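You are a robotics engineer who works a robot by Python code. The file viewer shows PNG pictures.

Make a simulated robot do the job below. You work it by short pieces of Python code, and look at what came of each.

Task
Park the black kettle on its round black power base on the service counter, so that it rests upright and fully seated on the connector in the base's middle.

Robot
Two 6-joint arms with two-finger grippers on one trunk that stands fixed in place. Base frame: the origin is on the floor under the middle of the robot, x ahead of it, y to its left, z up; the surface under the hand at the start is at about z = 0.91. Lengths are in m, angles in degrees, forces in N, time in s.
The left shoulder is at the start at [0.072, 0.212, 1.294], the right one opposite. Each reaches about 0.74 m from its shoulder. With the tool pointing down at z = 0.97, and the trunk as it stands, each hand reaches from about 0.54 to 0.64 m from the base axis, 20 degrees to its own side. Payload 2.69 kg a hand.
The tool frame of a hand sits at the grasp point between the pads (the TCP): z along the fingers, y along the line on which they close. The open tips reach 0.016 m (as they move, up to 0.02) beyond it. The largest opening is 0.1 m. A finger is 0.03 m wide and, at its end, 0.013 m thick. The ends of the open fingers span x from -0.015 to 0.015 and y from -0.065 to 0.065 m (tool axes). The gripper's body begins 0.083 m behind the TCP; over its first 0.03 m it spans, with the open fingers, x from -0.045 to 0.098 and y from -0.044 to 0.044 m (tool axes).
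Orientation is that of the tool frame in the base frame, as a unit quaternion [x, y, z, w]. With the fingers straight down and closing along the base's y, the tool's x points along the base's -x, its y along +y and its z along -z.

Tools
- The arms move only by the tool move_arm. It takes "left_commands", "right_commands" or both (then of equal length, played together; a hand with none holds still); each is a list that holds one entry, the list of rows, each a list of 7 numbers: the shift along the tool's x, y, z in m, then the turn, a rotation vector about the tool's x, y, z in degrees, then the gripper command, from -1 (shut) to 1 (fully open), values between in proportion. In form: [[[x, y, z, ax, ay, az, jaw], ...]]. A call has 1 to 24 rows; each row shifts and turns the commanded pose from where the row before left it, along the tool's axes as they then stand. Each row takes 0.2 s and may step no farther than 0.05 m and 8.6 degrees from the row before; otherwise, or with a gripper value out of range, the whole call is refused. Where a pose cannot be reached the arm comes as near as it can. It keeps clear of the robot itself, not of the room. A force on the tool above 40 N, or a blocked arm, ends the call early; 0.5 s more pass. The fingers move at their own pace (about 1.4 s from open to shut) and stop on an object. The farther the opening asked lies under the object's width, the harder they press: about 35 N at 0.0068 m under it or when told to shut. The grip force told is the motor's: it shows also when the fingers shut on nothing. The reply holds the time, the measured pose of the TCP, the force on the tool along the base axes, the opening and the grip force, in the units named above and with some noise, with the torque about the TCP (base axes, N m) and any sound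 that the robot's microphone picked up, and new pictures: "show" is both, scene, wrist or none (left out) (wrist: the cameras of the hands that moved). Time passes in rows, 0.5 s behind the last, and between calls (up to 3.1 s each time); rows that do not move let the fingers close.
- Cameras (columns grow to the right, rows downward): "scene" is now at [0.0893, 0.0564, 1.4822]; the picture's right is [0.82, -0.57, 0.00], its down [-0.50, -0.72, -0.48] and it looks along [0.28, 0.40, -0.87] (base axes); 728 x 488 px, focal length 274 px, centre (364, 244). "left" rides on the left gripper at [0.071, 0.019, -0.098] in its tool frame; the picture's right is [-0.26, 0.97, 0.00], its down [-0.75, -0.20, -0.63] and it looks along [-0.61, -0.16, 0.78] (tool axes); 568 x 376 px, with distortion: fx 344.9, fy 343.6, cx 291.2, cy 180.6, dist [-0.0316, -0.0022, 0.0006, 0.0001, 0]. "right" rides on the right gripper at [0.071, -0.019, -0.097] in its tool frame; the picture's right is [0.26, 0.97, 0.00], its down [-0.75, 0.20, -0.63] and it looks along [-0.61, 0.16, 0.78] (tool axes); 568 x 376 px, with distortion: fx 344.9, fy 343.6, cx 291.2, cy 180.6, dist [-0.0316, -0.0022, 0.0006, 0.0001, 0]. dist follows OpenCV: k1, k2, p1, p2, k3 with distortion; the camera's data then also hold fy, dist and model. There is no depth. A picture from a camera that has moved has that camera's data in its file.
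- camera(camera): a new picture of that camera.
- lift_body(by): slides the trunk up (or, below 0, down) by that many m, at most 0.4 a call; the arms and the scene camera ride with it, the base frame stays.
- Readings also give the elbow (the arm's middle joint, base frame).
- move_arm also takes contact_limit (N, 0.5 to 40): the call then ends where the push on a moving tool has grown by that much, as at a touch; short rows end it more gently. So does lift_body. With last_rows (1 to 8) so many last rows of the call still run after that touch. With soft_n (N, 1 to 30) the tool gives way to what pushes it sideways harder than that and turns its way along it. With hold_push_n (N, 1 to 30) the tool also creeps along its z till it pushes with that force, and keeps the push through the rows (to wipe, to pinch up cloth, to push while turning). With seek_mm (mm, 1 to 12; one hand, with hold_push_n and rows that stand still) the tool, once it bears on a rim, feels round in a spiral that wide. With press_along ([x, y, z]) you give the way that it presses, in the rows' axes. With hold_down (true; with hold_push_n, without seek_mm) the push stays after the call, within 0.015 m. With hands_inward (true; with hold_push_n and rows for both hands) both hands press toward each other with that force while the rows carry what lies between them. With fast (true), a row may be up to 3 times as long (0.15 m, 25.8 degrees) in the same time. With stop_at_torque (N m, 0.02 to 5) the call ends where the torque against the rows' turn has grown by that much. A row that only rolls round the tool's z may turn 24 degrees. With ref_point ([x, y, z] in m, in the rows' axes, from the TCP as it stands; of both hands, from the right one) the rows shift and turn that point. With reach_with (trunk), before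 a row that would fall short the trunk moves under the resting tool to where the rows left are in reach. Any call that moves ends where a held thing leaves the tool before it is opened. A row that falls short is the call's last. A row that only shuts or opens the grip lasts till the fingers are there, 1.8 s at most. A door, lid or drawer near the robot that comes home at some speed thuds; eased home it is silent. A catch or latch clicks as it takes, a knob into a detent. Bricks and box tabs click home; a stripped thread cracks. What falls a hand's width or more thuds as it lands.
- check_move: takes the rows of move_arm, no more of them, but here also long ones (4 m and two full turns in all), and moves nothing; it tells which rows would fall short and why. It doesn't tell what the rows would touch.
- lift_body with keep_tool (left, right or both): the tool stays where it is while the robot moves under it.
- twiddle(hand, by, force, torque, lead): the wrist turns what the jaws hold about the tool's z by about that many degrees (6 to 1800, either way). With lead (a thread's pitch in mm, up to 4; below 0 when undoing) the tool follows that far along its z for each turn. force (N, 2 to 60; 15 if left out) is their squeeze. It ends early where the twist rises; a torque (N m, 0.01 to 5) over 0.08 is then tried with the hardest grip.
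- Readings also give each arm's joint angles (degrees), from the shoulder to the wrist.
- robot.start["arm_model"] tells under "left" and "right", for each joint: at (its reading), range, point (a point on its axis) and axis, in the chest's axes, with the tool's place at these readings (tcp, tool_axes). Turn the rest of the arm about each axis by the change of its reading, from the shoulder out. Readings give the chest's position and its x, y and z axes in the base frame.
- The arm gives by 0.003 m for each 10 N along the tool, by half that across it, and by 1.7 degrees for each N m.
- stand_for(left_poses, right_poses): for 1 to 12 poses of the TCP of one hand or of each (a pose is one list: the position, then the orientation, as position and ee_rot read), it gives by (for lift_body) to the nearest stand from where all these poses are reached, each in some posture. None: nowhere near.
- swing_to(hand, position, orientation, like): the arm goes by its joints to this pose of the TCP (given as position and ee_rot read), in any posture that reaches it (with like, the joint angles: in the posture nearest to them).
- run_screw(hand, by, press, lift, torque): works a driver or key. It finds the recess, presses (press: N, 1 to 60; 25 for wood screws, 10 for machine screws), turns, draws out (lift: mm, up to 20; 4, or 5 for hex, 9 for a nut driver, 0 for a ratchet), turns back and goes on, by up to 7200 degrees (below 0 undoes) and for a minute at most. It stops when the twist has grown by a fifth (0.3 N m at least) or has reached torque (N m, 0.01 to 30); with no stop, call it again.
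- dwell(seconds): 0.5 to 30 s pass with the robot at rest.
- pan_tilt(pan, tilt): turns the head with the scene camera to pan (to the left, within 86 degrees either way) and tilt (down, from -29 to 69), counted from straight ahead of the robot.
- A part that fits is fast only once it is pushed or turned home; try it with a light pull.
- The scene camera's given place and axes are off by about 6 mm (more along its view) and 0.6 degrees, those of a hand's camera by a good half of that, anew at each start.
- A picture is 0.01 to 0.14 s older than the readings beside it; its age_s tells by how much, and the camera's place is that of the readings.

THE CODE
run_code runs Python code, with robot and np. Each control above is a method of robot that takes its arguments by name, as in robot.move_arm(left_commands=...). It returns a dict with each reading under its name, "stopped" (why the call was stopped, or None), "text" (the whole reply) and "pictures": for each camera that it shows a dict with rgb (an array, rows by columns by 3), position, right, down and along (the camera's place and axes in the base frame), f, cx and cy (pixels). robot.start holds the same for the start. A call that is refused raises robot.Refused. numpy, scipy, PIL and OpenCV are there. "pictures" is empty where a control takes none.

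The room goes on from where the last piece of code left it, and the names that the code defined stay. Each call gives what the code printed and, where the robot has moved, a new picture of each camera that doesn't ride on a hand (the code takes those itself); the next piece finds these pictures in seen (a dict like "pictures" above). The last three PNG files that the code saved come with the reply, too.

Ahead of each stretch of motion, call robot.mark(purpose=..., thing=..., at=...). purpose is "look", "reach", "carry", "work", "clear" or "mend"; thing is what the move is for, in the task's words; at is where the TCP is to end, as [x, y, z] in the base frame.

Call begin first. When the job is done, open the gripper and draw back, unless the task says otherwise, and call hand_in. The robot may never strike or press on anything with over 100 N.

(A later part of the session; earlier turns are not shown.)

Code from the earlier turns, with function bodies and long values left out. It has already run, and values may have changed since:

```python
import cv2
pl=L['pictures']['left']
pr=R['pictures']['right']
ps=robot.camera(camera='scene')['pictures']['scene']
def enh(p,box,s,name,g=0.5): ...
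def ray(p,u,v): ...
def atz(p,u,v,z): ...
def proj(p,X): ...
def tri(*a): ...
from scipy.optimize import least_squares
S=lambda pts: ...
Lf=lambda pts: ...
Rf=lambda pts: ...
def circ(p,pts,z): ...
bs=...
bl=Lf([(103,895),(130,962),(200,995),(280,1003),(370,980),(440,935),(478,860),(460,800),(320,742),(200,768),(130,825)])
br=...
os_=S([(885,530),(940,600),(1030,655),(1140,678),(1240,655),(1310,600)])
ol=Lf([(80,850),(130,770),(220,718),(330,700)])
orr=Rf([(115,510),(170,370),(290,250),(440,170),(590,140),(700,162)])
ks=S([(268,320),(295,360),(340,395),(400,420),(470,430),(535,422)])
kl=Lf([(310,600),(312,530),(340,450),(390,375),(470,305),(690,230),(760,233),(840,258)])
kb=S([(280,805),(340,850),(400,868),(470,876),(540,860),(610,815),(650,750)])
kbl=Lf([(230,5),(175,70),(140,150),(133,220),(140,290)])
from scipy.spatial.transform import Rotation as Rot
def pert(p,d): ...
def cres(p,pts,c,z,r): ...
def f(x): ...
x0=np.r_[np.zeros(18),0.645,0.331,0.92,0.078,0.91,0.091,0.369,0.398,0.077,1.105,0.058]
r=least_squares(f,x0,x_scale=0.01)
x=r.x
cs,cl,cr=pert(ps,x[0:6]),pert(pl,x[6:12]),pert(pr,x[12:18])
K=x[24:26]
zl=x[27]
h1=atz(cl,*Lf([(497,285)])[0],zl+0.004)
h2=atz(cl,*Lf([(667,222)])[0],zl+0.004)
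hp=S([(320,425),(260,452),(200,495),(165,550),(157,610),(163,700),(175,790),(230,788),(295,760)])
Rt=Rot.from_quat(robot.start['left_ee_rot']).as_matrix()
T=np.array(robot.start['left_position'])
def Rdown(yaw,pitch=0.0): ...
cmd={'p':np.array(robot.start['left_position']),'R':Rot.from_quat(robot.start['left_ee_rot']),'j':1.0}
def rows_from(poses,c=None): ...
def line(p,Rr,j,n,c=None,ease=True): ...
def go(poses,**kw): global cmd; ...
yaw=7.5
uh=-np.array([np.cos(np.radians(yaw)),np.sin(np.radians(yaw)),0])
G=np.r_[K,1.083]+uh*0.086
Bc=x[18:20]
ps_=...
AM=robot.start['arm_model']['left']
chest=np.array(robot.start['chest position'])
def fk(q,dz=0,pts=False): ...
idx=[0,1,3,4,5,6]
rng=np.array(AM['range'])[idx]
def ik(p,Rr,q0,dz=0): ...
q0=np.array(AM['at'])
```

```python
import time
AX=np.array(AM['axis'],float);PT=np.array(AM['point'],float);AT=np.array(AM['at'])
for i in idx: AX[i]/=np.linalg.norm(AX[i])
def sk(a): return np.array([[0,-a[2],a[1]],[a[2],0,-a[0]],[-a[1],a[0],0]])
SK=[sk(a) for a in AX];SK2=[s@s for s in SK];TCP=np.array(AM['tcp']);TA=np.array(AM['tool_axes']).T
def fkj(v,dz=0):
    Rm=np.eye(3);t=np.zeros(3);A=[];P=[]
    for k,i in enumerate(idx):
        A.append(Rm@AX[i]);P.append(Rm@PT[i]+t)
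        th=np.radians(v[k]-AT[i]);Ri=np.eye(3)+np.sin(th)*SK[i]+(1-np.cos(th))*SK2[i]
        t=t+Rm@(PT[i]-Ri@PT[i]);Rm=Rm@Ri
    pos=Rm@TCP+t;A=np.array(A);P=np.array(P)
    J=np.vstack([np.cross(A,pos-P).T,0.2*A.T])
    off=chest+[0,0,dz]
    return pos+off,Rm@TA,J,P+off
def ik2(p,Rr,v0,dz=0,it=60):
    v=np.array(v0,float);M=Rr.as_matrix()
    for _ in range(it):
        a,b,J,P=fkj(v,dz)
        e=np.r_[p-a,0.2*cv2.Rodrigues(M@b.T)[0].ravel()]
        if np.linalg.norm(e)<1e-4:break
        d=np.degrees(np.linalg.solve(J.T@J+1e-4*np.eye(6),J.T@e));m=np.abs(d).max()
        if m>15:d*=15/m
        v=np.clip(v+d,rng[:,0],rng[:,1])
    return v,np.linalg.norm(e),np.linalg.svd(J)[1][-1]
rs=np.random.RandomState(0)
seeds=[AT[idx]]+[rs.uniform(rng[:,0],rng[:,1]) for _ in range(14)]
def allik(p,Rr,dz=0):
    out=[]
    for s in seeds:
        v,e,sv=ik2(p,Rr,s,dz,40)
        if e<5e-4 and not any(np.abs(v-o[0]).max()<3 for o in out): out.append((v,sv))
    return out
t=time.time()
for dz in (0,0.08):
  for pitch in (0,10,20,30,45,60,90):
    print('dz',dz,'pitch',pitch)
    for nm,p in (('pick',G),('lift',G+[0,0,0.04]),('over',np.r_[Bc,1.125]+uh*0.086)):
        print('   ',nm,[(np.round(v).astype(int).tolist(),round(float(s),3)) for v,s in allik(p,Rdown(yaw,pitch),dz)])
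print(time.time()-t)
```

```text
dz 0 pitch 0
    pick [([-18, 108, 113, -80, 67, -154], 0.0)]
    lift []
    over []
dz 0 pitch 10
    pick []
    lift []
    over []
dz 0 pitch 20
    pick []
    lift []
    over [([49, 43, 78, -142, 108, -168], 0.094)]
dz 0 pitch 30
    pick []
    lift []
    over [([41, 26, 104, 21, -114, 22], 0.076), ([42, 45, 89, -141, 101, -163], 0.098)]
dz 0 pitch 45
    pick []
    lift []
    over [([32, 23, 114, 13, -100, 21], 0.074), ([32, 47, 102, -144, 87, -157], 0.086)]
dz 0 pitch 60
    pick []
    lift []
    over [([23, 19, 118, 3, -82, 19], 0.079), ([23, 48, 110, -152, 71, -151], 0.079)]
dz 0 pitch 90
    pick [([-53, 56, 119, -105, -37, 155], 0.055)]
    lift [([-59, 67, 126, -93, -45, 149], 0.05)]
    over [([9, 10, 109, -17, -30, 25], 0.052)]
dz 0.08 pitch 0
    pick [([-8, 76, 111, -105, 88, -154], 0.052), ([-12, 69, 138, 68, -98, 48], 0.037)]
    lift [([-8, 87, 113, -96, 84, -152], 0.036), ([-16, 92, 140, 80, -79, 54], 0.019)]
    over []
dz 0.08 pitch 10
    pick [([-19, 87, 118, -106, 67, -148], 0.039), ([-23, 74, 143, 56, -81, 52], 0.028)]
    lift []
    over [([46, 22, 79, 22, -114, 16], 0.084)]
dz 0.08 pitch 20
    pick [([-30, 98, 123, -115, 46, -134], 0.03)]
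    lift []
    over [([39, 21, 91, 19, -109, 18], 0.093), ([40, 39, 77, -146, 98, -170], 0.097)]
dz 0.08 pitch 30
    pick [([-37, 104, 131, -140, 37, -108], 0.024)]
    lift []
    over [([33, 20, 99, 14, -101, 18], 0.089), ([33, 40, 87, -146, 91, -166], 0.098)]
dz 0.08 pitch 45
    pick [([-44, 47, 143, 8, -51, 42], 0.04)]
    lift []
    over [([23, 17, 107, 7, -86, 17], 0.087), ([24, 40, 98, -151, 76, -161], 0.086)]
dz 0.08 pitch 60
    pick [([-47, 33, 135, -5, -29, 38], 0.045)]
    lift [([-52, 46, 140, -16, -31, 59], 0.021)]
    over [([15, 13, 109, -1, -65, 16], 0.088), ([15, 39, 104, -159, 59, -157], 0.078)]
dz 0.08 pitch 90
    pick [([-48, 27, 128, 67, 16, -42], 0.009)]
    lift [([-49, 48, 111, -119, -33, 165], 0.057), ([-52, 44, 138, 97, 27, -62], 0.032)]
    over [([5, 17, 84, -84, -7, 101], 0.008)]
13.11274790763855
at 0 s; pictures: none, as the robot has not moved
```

```python
def U(y): return -np.array([np.cos(np.radians(y)),np.sin(np.radians(y)),0])
vs=np.array([-8,76,111,-105,88,-154.]);vd=np.array([45,40,75,-146,100,-165.])
for dz in (0.07,0.085):
 for pitch in (0,5,10,15,20):
    print('dz',dz,'pitch',pitch)
    for h in (0,0.02,0.04,0.06):
        v,e,s=ik2(G+[0,0,h],Rdown(yaw,pitch),vs,dz,100);print('   pick',h,np.round(v),round(e,4),round(s,3))
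    for yy in (-40,-20,-10,0,7.5,20):
        v,e,s=ik2(np.r_[Bc,1.12]+U(yy)*0.086,Rdown(yy,pitch),vd,dz,100);print('   over',yy,np.round(v),round(e,4),round(s,3))
```

```text
dz 0.07 pitch 0
   pick 0 [  -8.   79.  112. -103.   87. -153.] 0.0 0.048
   pick 0.02 [  -8.   84.  113.  -98.   86. -152.] 0.0001 0.04
   pick 0.04 [  -8.   90.  113.  -93.   83. -152.] 0.0 0.031
   pick 0.06 [ -11.   98.  114.  -87.   77. -152.] 0.0001 0.017
   over -40 [  68.   40.   17. -155.   93. -172.] 0.245 0.016
   over -20 [  58.   39.   39. -152.  104. -172.] 0.1459 0.047
   over -10 [  56.   38.   44. -151.  106. -172.] 0.1009 0.055
   over 0 [  56.   37.   48. -151.  108. -172.] 0.0578 0.059
   over 7.5 [  56.   36.   49. -152.  109. -172.] 0.0268 0.061
   over 20 [  57.   33.   49. -153.  109. -166.] 0.0001 0.061
dz 0.07 pitch 5
   pick 0 [ -13.   84.  115. -103.   76. -151.] 0.0 0.041
   pick 0.02 [ -15.   91.  116.  -97.   72. -150.] 0.0 0.03
   pick 0.04 [ -20.  103.  116.  -89.   62. -150.] 0.0001 0.011
   pick 0.06 [ -16.  103.  117.  -88.   67. -149.] 0.0083 0.01
   over -40 [  62.   42.   27. -148.   95. -172.] 0.2392 0.031
   over -20 [  54.   41.   47. -146.  102. -172.] 0.1373 0.059
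   over -10 [  52.   40.   52. -146.  105. -172.] 0.0912 0.066
   over 0 [  51.   38.   56. -148.  106. -172.] 0.0477 0.071
   over 7.5 [  51.   36.   58. -149.  107. -172.] 0.0167 0.073
   over 20 [  53.   34.   58. -152.  108. -163.] 0.0 0.073
dz 0.07 pitch 10
   pick 0 [ -20.   91.  118. -103.   64. -147.] 0.0001 0.033
   pick 0.02 [ -25.  103.  119.  -96.   54. -145.] 0.0001 0.015
   pick 0.04 [ -21.  103.  120.  -94.   58. -145.] 0.0093 0.009
   pick 0.06 [ -18.  105.  120.  -92.   60. -144.] 0.0194 0.015
   over -40 [  57.   44.   33. -141.   94. -172.] 0.2356 0.041
   over -20 [  49.   43.   53. -141.  100. -172.] 0.1299 0.068
   over -10 [  48.   41.   59. -142.  102. -172.] 0.0826 0.075
   over 0 [  47.   39.   63. -145.  104. -172.] 0.0385 0.08
   over 7.5 [  48.   37.   65. -148.  105. -172.] 0.0075 0.082
   over 20 [  49.   34.   66. -153.  107. -160.] 0.0 0.083
dz 0.07 pitch 15
   pick 0 [ -27.   98.  121. -106.   51. -141.] 0.0001 0.026
   pick 0.02 [ -36.  117.  121. -100.   35. -135.] 0.0043 0.003
   pick 0.04 [ -24.  106.  123.  -99.   51. -139.] 0.0192 0.009
   pick 0.06 [ -18.  104.  124.  -97.   58. -139.] 0.0279 0.008
   over -40 [  54.   45.   37. -135.   92. -172.] 0.2337 0.047
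   over -20 [  45.   44.   58. -136.   96. -172.] 0.1237 0.074
   over -10 [  44.   43.   65. -139.   98. -172.] 0.0749 0.082
   over 0 [  43.   40.   69. -143.  101. -172.] 0.0301 0.088
   over 7.5 [  44.   38.   72. -146.  102. -172.] 0.0 0.091
   over 20 [  46.   34.   73. -153.  105. -158.] 0.0001 0.093
dz 0.07 pitch 20
   pick 0 [ -33.  106.  124. -114.   39. -129.] 0.0001 0.019
   pick 0.02 [ -47.  143.  132. -151.   21.  -64.] 0.0058 0.0
   pick 0.04 [ -37.  124.  126. -105.   28. -123.] 0.0317 0.009
   pick 0.06 [ -21.  107.  128. -103.   52. -132.] 0.0387 0.006
   over -40 [  50.   47.   40. -128.   89. -172.] 0.2335 0.052
   over -20 [  41.   46.   62. -131.   92. -172.] 0.1188 0.079
   over -10 [  40.   44.   70. -135.   94. -172.] 0.0682 0.087
   over 0 [  40.   41.   75. -141.   97. -172.] 0.0225 0.094
   over 7.5 [  40.   39.   77. -146.   99. -170.] 0.0 0.098
   over 20 [  42.   34.   79. -154.  103. -157.] 0.0001 0.101
dz 0.085 pitch 0
   pick 0 [  -8.   75.  111. -106.   88. -155.] 0.0001 0.054
   pick 0.02 [  -8.   80.  112. -102.   87. -153.] 0.0 0.046
   pick 0.04 [  -8.   85.  113.  -97.   85. -152.] 0.0001 0.038
   pick 0.06 [  -9.   92.  113.  -92.   82. -152.] 0.0 0.028
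   over -40 [  67.   40.   15. -155.   90. -172.] 0.2472 0.012
   over -20 [  57.   39.   38. -152.  101. -172.] 0.1471 0.046
   over -10 [  55.   37.   43. -151.  104. -172.] 0.1021 0.053
   over 0 [  55.   36.   47. -152.  106. -172.] 0.0591 0.058
   over 7.5 [  55.   35.   48. -152.  106. -172.] 0.0281 0.059
   over 20 [  56.   33.   48. -153.  107. -166.] 0.0001 0.059
dz 0.085 pitch 5
   pick 0 [ -13.   80.  114. -106.   78. -152.] 0.0 0.048
   pick 0.02 [ -14.   86.  115. -101.   76. -150.] 0.0 0.038
   pick 0.04 [ -16.   94.  116.  -96.   71. -149.] 0.0001 0.027
   pick 0.06 [ -24.  109.  116.  -85.   56. -150.] 0.001 0.0
   over -40 [  61.   41.   25. -148.   92. -172.] 0.2415 0.028
   over -20 [  52.   40.   46. -146.  100. -172.] 0.1389 0.058
   over -10 [  51.   39.   51. -147.  102. -172.] 0.0927 0.065
   over 0 [  50.   37.   55. -148.  104. -172.] 0.0491 0.07
   over 7.5 [  50.   36.   57. -150.  105. -172.] 0.018 0.072
   over 20 [  51.   33.   57. -153.  106. -163.] 0.0 0.072
dz 0.085 pitch 10
   pick 0 [ -18.   85.  117. -107.   68. -148.] 0.0 0.042
   pick 0.02 [ -20.   93.  118. -102.   63. -146.] 0.0 0.03
   pick 0.04 [ -31.  111.  119.  -92.   45. -145.] 0.0003 0.0
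   pick 0.06 [ -20.  104.  120.  -94.   58. -144.] 0.012 0.011
   over -40 [  57.   43.   31. -141.   92. -172.] 0.2383 0.039
   over -20 [  48.   42.   52. -141.   98. -172.] 0.1319 0.067
   over -10 [  46.   40.   58. -143.  100. -172.] 0.0844 0.074
   over 0 [  46.   38.   62. -146.  102. -172.] 0.0402 0.079
   over 7.5 [  46.   36.   64. -148.  103. -172.] 0.0091 0.082
   over 20 [  48.   33.   65. -153.  105. -161.] 0.0 0.083
dz 0.085 pitch 15
   pick 0 [ -24.   90.  120. -110.   57. -143.] 0.0 0.037
   pick 0.02 [ -28.  102.  121. -105.   48. -140.] 0.0 0.02
   pick 0.04 [ -38.  120.  121.  -97.   31. -134.] 0.0106 0.01
   pick 0.06 [ -20.  103.  123. -100.   57. -138.] 0.019 0.004
   over -40 [  53.   45.   35. -135.   90. -172.] 0.2369 0.046
   over -20 [  44.   43.   57. -136.   94. -172.] 0.1261 0.073
   over -10 [  43.   42.   64. -139.   96. -172.] 0.0771 0.081
   over 0 [  42.   39.   69. -144.   98. -172.] 0.0321 0.087
   over 7.5 [  43.   37.   71. -147.  100. -172.] 0.001 0.09
   over 20 [  44.   33.   72. -154.  103. -159.] 0.0001 0.092
dz 0.085 pitch 20
   pick 0 [ -29.   95.  123. -116.   48. -136.] 0.0 0.034
   pick 0.02 [ -37.  112.  124. -114.   34. -124.] 0.0001 0.011
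   pick 0.04 [ -46.  144.  132. -150.   21.  -64.] 0.0091 0.0
   pick 0.06 [ -37.  125.  126. -104.   28. -124.] 0.0362 0.008
   over -40 [  49.   46.   39. -128.   87. -172.] 0.2373 0.05
   over -20 [  40.   45.   62. -132.   90. -172.] 0.1217 0.078
   over -10 [  39.   43.   69. -136.   92. -172.] 0.0708 0.087
   over 0 [  39.   40.   74. -142.   95. -172.] 0.0247 0.093
   over 7.5 [  39.   38.   77. -147.   97. -170.] 0.0 0.097
   over 20 [  41.   33.   78. -155.  101. -157.] 0.0 0.1
at 0 s; pictures: none, as the robot has not moved
```

```python
dz=0.08;pitch=3
v=AT[idx].copy()
for d in np.linspace(0,dz,5):
    v,e,s=ik2(np.array(robot.start['left_position']),Rdown(0),v,d,100);print('keep',d,np.round(v),round(e,4),round(s,3))
vkeep=v
vp,e,s=ik2(G+[0,0,0.055],Rdown(yaw,pitch),vs,dz,100);print('pre',np.round(vp),e,s)
for nm,va in(('ride',AT[idx]),('keep',vkeep)):
  print(nm)
  for s in np.linspace(0,1,7):
    a,b,_,P=fkj(va+(vp-va)*s,dz);print('  ',np.round(a,3),np.round(b[:,2],2),np.round(P[2],3))
v=vs;yd=28
for s in np.linspace(0,1,9):
    yy=yaw+(yd-yaw)*s;c=K+(Bc-K)*s
    v,e,sv=ik2(np.r_[c,G[2]+0.04]+U(yy)*0.086,Rdown(yy,pitch),v,dz,100);print('carry',np.round(v),round(e,4),round(sv,3),np.round(fkj(v,dz)[3][2],3))
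for h,back,pp in((0.012,0,3),(0.05,0.02,6),(0.09,0.04,14),(0.11,0.07,20)):
    v,e,sv=ik2(np.r_[Bc,G[2]+h]+U(yd)*(0.086+back),Rdown(yd,pp),v,dz,100);print('end',np.round(v),round(e,4),round(sv,3))
```

```text
keep 0.0 [   5.  129.  121.  -53.   75. -154.] 0.0001 0.041
keep 0.02 [   1.  129.  123.  -56.   71. -153.] 0.0 0.039
keep 0.04 [  -4.  129.  125.  -58.   66. -152.] 0.0 0.039
keep 0.06 [  -9.  131.  126.  -59.   60. -152.] 0.0 0.04
keep 0.08 [ -15.  134.  127.  -60.   53. -152.] 0.0 0.043
pre [ -16.   99.  115.  -89.   70. -151.] 9.634644046689294e-05 0.01646046496217784
ride
   [0.28  0.305 1.307] [ 0.  0. -1.] [0.088 0.44  1.552]
   [0.289 0.321 1.282] [ 0.01 -0.   -1.  ] [0.094 0.454 1.531]
   [0.295 0.336 1.255] [ 0.02 -0.01 -1.  ] [0.097 0.467 1.509]
   [0.298 0.351 1.227] [ 0.03 -0.01 -1.  ] [0.098 0.478 1.486]
   [0.298 0.365 1.198] [ 0.04 -0.01 -1.  ] [0.095 0.487 1.462]
   [0.295 0.378 1.168] [ 0.05 -0.   -1.  ] [0.089 0.494 1.438]
   [0.288 0.391 1.138] [ 0.05  0.01 -1.  ] [0.08  0.499 1.414]
keep
   [0.282 0.304 1.227] [ 0. -0. -1.] [0.124 0.425 1.562]
   [0.286 0.319 1.217] [ 0.02 -0.01 -1.  ] [0.117 0.443 1.541]
   [0.288 0.335 1.205] [ 0.03 -0.01 -1.  ] [0.11  0.46  1.518]
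   [0.29  0.35  1.191] [ 0.04 -0.01 -1.  ] [0.103 0.473 1.494]
   [0.291 0.365 1.175] [ 0.05 -0.   -1.  ] [0.095 0.485 1.468]
   [0.29  0.379 1.158] [ 0.05  0.   -1.  ] [0.087 0.493 1.442]
   [0.288 0.391 1.138] [ 0.05  0.01 -1.  ] [0.08  0.499 1.414]
carry [ -13.   92.  115.  -95.   76. -150.] 0.0001 0.028 [0.075 0.502 1.379]
carry [   3.   75.  111. -104.   95. -148.] 0.0 0.052 [0.106 0.491 1.302]
carry [  13.   65.  106. -112.  107. -148.] 0.0 0.067 [0.145 0.47  1.262]
carry [  21.   56.  101. -120.  113. -149.] 0.0 0.079 [0.182 0.445 1.239]
carry [  28.   50.   94. -128.  115. -150.] 0.0083 0.088 [0.216 0.42  1.229]
carry [  34.   44.   87. -136.  115. -152.] 0.0135 0.094 [0.247 0.394 1.227]
carry [  41.   39.   78. -143.  115. -153.] 0.0078 0.094 [0.276 0.369 1.233]
carry [  47.   35.   67. -149.  113. -154.] 0.0001 0.084 [0.302 0.345 1.247]
carry [  55.   32.   53. -155.  107. -155.] 0.0 0.066 [0.328 0.32  1.271]
end [  53.   30.   51. -155.  103. -156.] 0.0 0.063
end [  50.   32.   67. -153.  113. -151.] 0.0 0.084
end [  48.   33.   85. -153.  115. -145.] 0.0242 0.102
end [  45.   33.  100. -154.  115. -139.] 0.0578 0.089
at 0 s; pictures: none, as the robot has not moved
```

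```python
dz=0.086
def carry_eval(pitch,bow,yd,yp,h=0.038,verbose=False):
    v=vs;o=[]
    for s in np.linspace(0,1,13):
        yy=yaw+(yd-yaw)*s**yp;c=K+(Bc-K)*s+np.array([0.25,0.97])*bow*np.sin(np.pi*s)
        hh=0.018+(h-0.018)*min(1,s/0.25)
        v,e,sv=ik2(np.r_[c,G[2]+hh]+U(yy)*0.086,Rdown(yy,pitch),v,dz,100);o.append((v[4],v[5],e,sv))
        if verbose:print(np.round(v),round(e,4),round(sv,3))
    o=np.array(o);return round(o[:,0].max(),1),round(o[:,1].min(),1),round(o[:,2].max(),4),round(o[:,3].min(),3)
for pitch in (5,8,10,12):
  for bow in (0,0.03,0.06):
    for yd,yp in((22,1),(22,3)):
        print(pitch,bow,yd,yp,[float(a) for a in carry_eval(pitch,bow,yd,yp)])
```

```text
5 0 22 1 [114.7, -161.0, 0.0, 0.04]
5 0 22 3 [113.5, -162.8, 0.0, 0.04]
5 0.03 22 1 [111.7, -161.0, 0.0, 0.04]
5 0.03 22 3 [110.8, -166.0, 0.0, 0.04]
5 0.06 22 1 [109.2, -164.3, 0.0, 0.04]
5 0.06 22 3 [108.5, -170.8, 0.0, 0.04]
8 0 22 1 [112.8, -159.5, 0.0, 0.035]
8 0 22 3 [111.3, -161.4, 0.0, 0.035]
8 0.03 22 1 [109.9, -159.6, 0.0, 0.035]
8 0.03 22 3 [108.8, -164.4, 0.0, 0.035]
8 0.06 22 1 [107.6, -162.5, 0.0, 0.035]
8 0.06 22 3 [107.0, -169.1, 0.0, 0.035]
10 0 22 1 [111.5, -158.7, 0.0001, 0.032]
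10 0 22 3 [110.0, -160.5, 0.0001, 0.032]
10 0.03 22 1 [108.7, -158.7, 0.0001, 0.032]
10 0.03 22 3 [107.6, -163.4, 0.0001, 0.032]
10 0.06 22 1 [106.6, -161.4, 0.0001, 0.032]
10 0.06 22 3 [106.0, -168.0, 0.0001, 0.032]
12 0 22 1 [110.2, -157.8, 0.0, 0.029]
12 0 22 3 [108.6, -159.6, 0.0001, 0.029]
12 0.03 22 1 [107.5, -157.8, 0.0001, 0.029]
12 0.03 22 3 [106.4, -162.4, 0.0001, 0.029]
12 0.06 22 1 [105.6, -160.3, 0.0001, 0.029]
12 0.06 22 3 [105.1, -166.9, 0.0001, 0.029]
at 0 s; pictures: none, as the robot has not moved
```

```python
def setarm(name):
    global AM,AX,PT,AT,SK,SK2,TCP,TA
    AM=robot.start['arm_model'][name]
    AX=np.array(AM['axis'],float);PT=np.array(AM['point'],float);AT=np.array(AM['at'])
    for i in idx: AX[i]/=np.linalg.norm(AX[i])
    SK=[sk(a) for a in AX];SK2=[s@s for s in SK];TCP=np.array(AM['tcp']);TA=np.array(AM['tool_axes']).T
setarm('right');v=AT[idx].copy()
for d in np.linspace(0,0.085,6):
    v,e,s=ik2(np.array(robot.start['right_position']),Rdown(0),v,d,200);print('keep R',round(d,3),np.round(v),round(e,4),round(s,3),np.round(fkj(v,d)[3][2],3))
setarm('left')
dz=0.085;pitch=8
vp,e,s=ik2(G+[0,0,0.055],Rdown(yaw,0),vs,dz,100);print(np.round(vp),e,s)
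v=vp
for t in np.linspace(0,1,6):
    v,e,s=ik2(G+[0,0,0.055*(1-t)],Rdown(yaw,pitch*t),v,dz,100);print(np.round(v),round(e,4),round(s,3))
```

```text
keep R 0.0 [ 107.   -0.   13. -157.  112. -153.] 0.0 0.009 [ 0.342 -0.091  1.393]
keep R 0.017 [ 101.   -1.   23. -158.  115. -151.] 0.0032 0.021 [ 0.351 -0.095  1.38 ]
keep R 0.034 [  97.   -2.   28. -159.  115. -150.] 0.0091 0.028 [ 0.355 -0.097  1.376]
keep R 0.051 [  93.   -3.   32. -161.  115. -150.] 0.0113 0.033 [ 0.356 -0.098  1.374]
keep R 0.068 [  90.   -4.   35. -162.  115. -150.] 0.011 0.036 [ 0.357 -0.099  1.374]
keep R 0.085 [  87.   -5.   37. -163.  115. -150.] 0.0089 0.038 [ 0.356 -0.1    1.376]
[  -8.   90.  113.  -93.   83. -152.] 2.015290058017984e-05 0.030583782562862417
[  -8.   90.  113.  -93.   83. -152.] 0.0 0.031
[ -10.   89.  114.  -95.   80. -151.] 0.0 0.032
[ -12.   88.  115.  -98.   78. -151.] 0.0 0.035
[ -13.   86.  115. -101.   76. -150.] 0.0 0.038
[ -15.   85.  116. -104.   74. -150.] 0.0 0.041
[ -16.   83.  116. -107.   72. -150.] 0.0 0.044
at 0 s; pictures: none, as the robot has not moved
```

```python
robot.mark(purpose='look',thing='kettle, power base and the room above the counter',at=list(robot.start['left_position']))
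r=robot.pan_tilt(pan=32,tilt=30);print(r['text'])
ps2=r['pictures']['scene']
enh(ps2,(0,0,728,488),2,'s.png',0.7)
```

```text
time_s: 1.4
left_position: [0.282, 0.3039, 1.2267]
left_ee_rot: [-0.001, 1.0, -0.001, 0.001]
left_force: [-0.1, -0.9, 0.1]
left_torque: [0.0, 0.0, 0.02]
left_grip_width: 0.1
left_gripper_force: 0.1
left_joint angles: [5.6, 127.7, 0.0, 121.3, -54.1, 76.3, -153.3]
left_elbow: [0.0903, 0.4373, 1.4695]
right_position: [0.5233, 0.0541, 1.2536]
right_ee_rot: [0.001, 1.0, -0.001, 0.0]
right_force: [0.1, 0.1, 0.3]
right_torque: [0.02, 0.0, 0.03]
right_grip_width: 0.0998
right_gripper_force: 0.0
right_joint angles: [106.9, -0.3, 0.0, 13.0, -156.8, 112.2, -152.8]
right_elbow: [0.3415, -0.0905, 1.3946]
trunk travel left (down, up): [-0.852, 0.088]
chest position: [-0.0008, 0.0014, 1.2934]
chest axes: [[1.0, 0.0, -0.0001], [0.0, 1.0, -0.0002], [0.0001, 0.0002, 1.0]]
head pan, tilt: [32.1, 30.0]
at 1 s; pictures: scene, s.png
```

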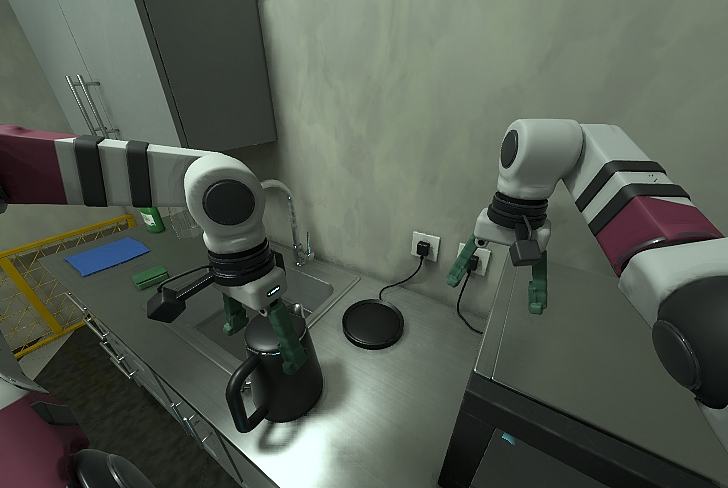

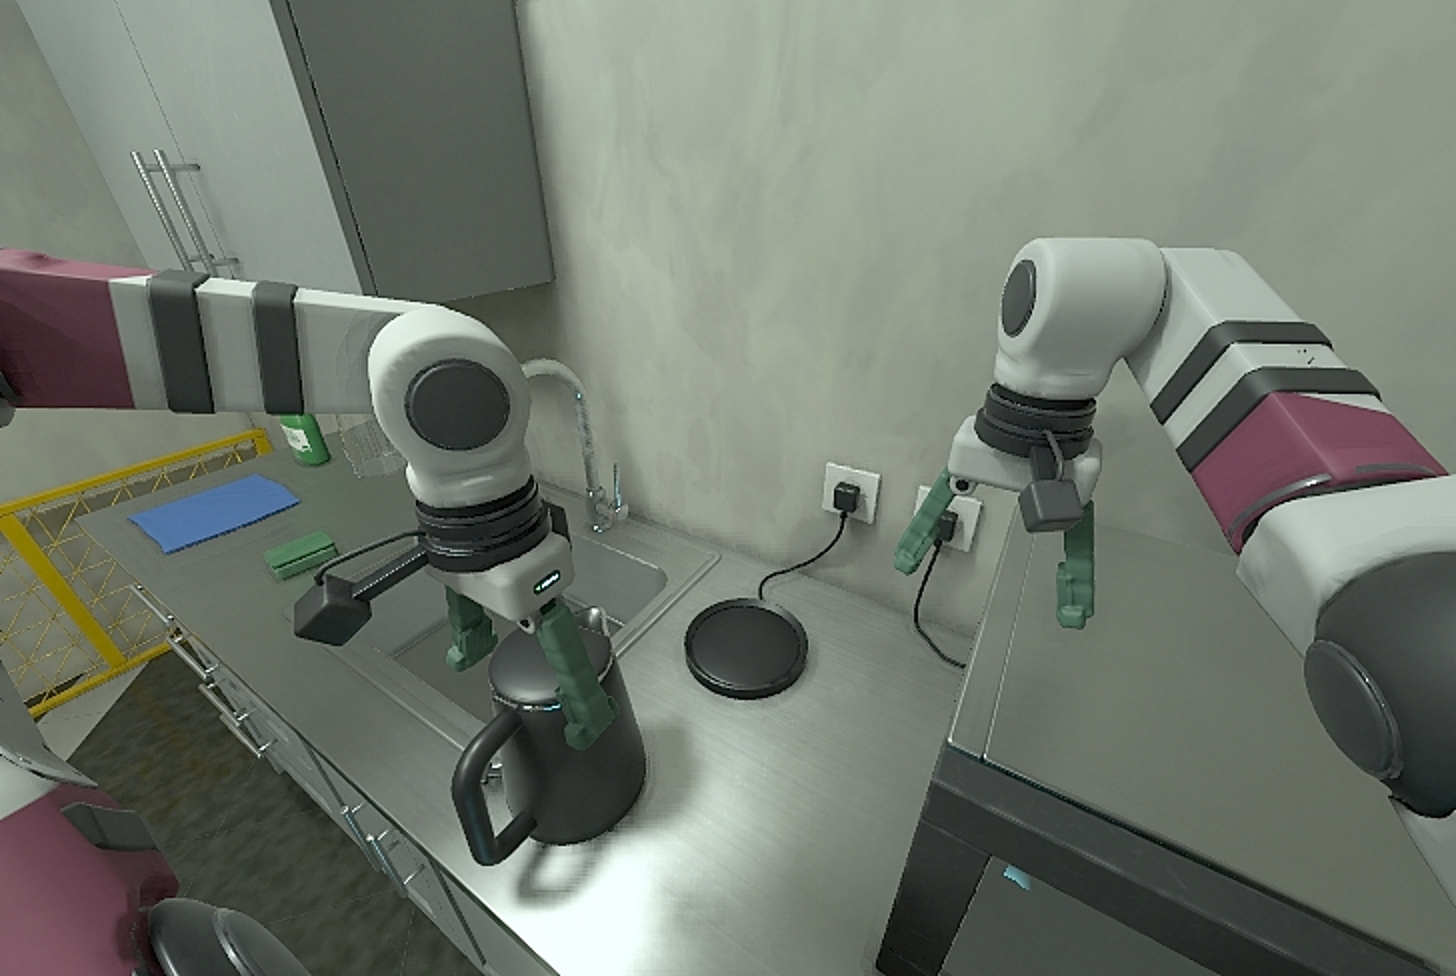

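```python
o,d=ray(ps2,553/2,282/2);cab=o+d*(0.85-o[0])/d[0];print('cabinet',cab)
assert cab[1]>0.62
robot.mark(purpose='reach',thing='black kettle (handle)',at=[float(a) for a in G])
r=robot.lift_body(by=0.085,keep_tool='left');print(r['text'])
if not r['stopped']:
    like=[float(a) for a in np.insert(vp,2,0)]
    Pp=G+[0,0,0.055]
    r=robot.swing_to(hand='left',position=[float(a) for a in Pp],orientation=[float(a) for a in Rdown(yaw,0).as_quat()],like=like);print(r['text'])
    cmd={'p':Pp,'R':Rdown(yaw,0),'j':1.0}
    pl2=robot.camera(camera='left')['pictures']['left'];pr2=robot.camera(camera='right')['pictures']['right']
    enh(pl2,(0,0,568,376),2,'l.png',0.6);enh(pr2,(0,0,568,376),2,'r.png',0.6)
```

```text
cabinet [0.85       0.87674384 1.35404998]
time_s: 3.4
left_position: [0.2806, 0.3049, 1.227]
left_ee_rot: [-0.001, 1.0, -0.001, 0.001]
left_force: [-0.1, 0.3, 0.0]
left_torque: [0.02, -0.02, -0.02]
left_grip_width: 0.1
left_gripper_force: 0.1
left_joint angles: [-16.1, 133.4, 0.0, 126.9, -61.4, 52.1, -151.7]
left_elbow: [0.1251, 0.4228, 1.5654]
right_position: [0.5241, 0.0548, 1.339]
right_ee_rot: [0.001, 1.0, -0.001, 0.0]
right_force: [0.7, 0.2, 0.1]
right_torque: [0.0, -0.02, -0.03]
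right_grip_width: 0.0998
right_gripper_force: 0.0
right_joint angles: [106.8, -0.3, 0.0, 13.0, -156.8, 112.1, -152.9]
right_elbow: [0.3451, -0.0899, 1.4788]
trunk travel left (down, up): [-0.937, 0.003]
chest position: [-0.0003, 0.0002, 1.3782]
chest axes: [[1.0, 0.0, -0.0002], [0.0, 1.0, -0.0003], [0.0002, 0.0003, 1.0]]
head pan, tilt: [32.1, 30.0]
time_s: 5.3
left_position: [0.2886, 0.3913, 1.1384]
left_ee_rot: [-0.063, 0.998, 0.0, 0.0]
left_force: [-0.3, -0.1, -0.6]
left_torque: [0.01, -0.01, 0.0]
left_grip_width: 0.1
left_gripper_force: 0.2
left_joint angles: [-9.3, 90.2, 0.0, 113.1, -93.1, 81.7, -152.1]
left_elbow: [0.0798, 0.4999, 1.3775]
right_position: [0.5235, 0.0539, 1.34]
right_ee_rot: [0.001, 1.0, -0.001, 0.0]
right_force: [-0.5, -0.5, 0.7]
right_torque: [-0.01, -0.01, 0.01]
right_grip_width: 0.0998
right_gripper_force: 0.0
right_joint angles: [106.0, -0.3, 0.0, 14.7, -156.9, 112.9, -152.4]
right_elbow: [0.3426, -0.0895, 1.4752]
trunk travel left (down, up): [-0.937, 0.003]
chest position: [0.0001, -0.0002, 1.3796]
chest axes: [[1.0, 0.0, -0.0001], [0.0, 1.0, 0.0], [0.0001, 0.0, 1.0]]
head pan, tilt: [32.1, 30.0]
at 5 s; pictures: scene, l.png, r.png
```

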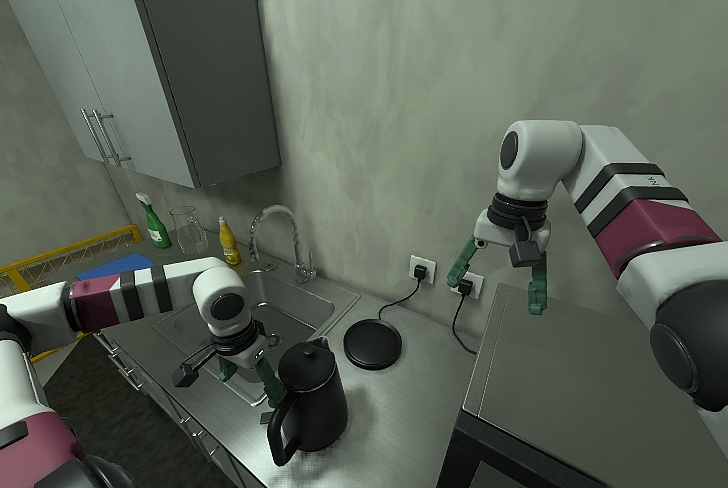

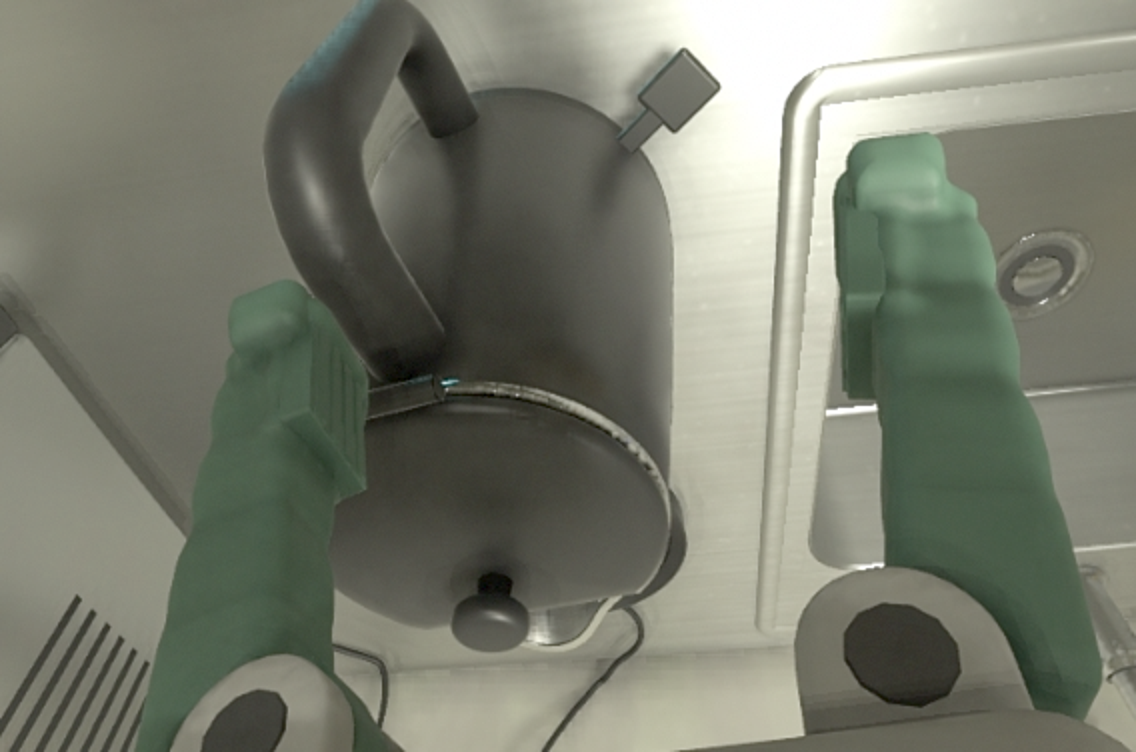

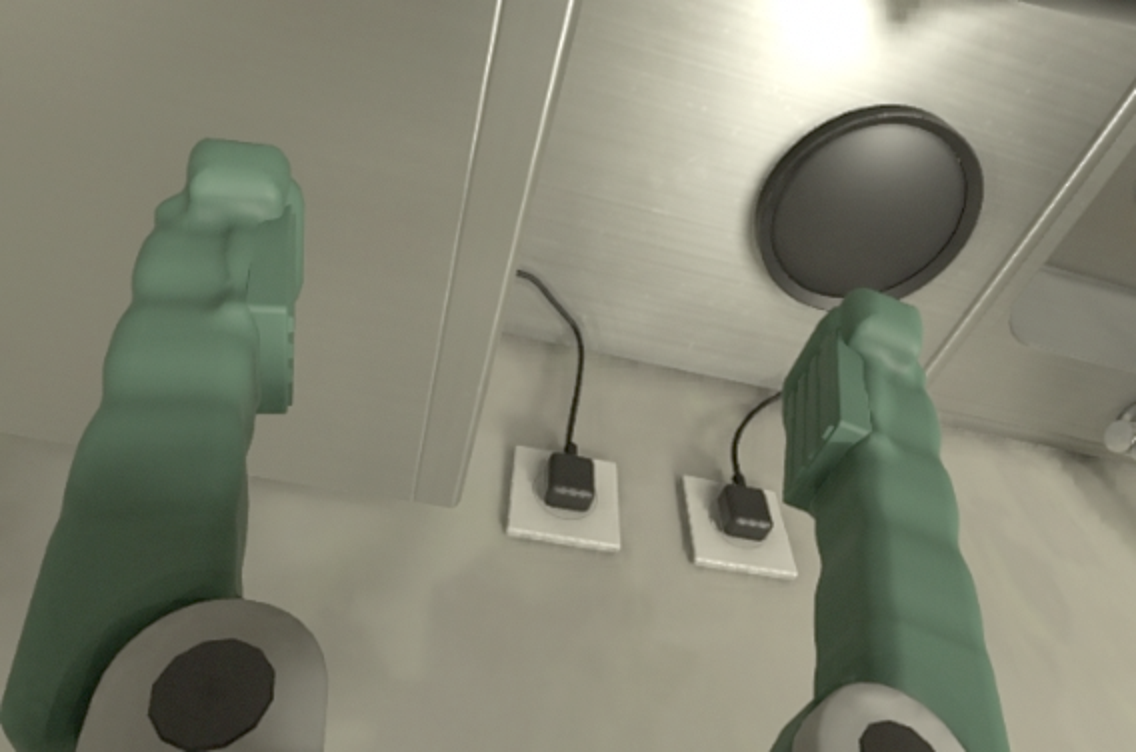

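```python
ps3=robot.camera(camera='scene')['pictures']['scene']
enh(pl2,(120,0,370,340),4,'l.png',0.6)
enh(ps3,(250,305,420,475),7,'s.png',0.5)
enh(pr2,(365,40,505,170),8,'r.png',0.5)
```

```text
at 5 s; pictures: l.png, s.png, r.png
```

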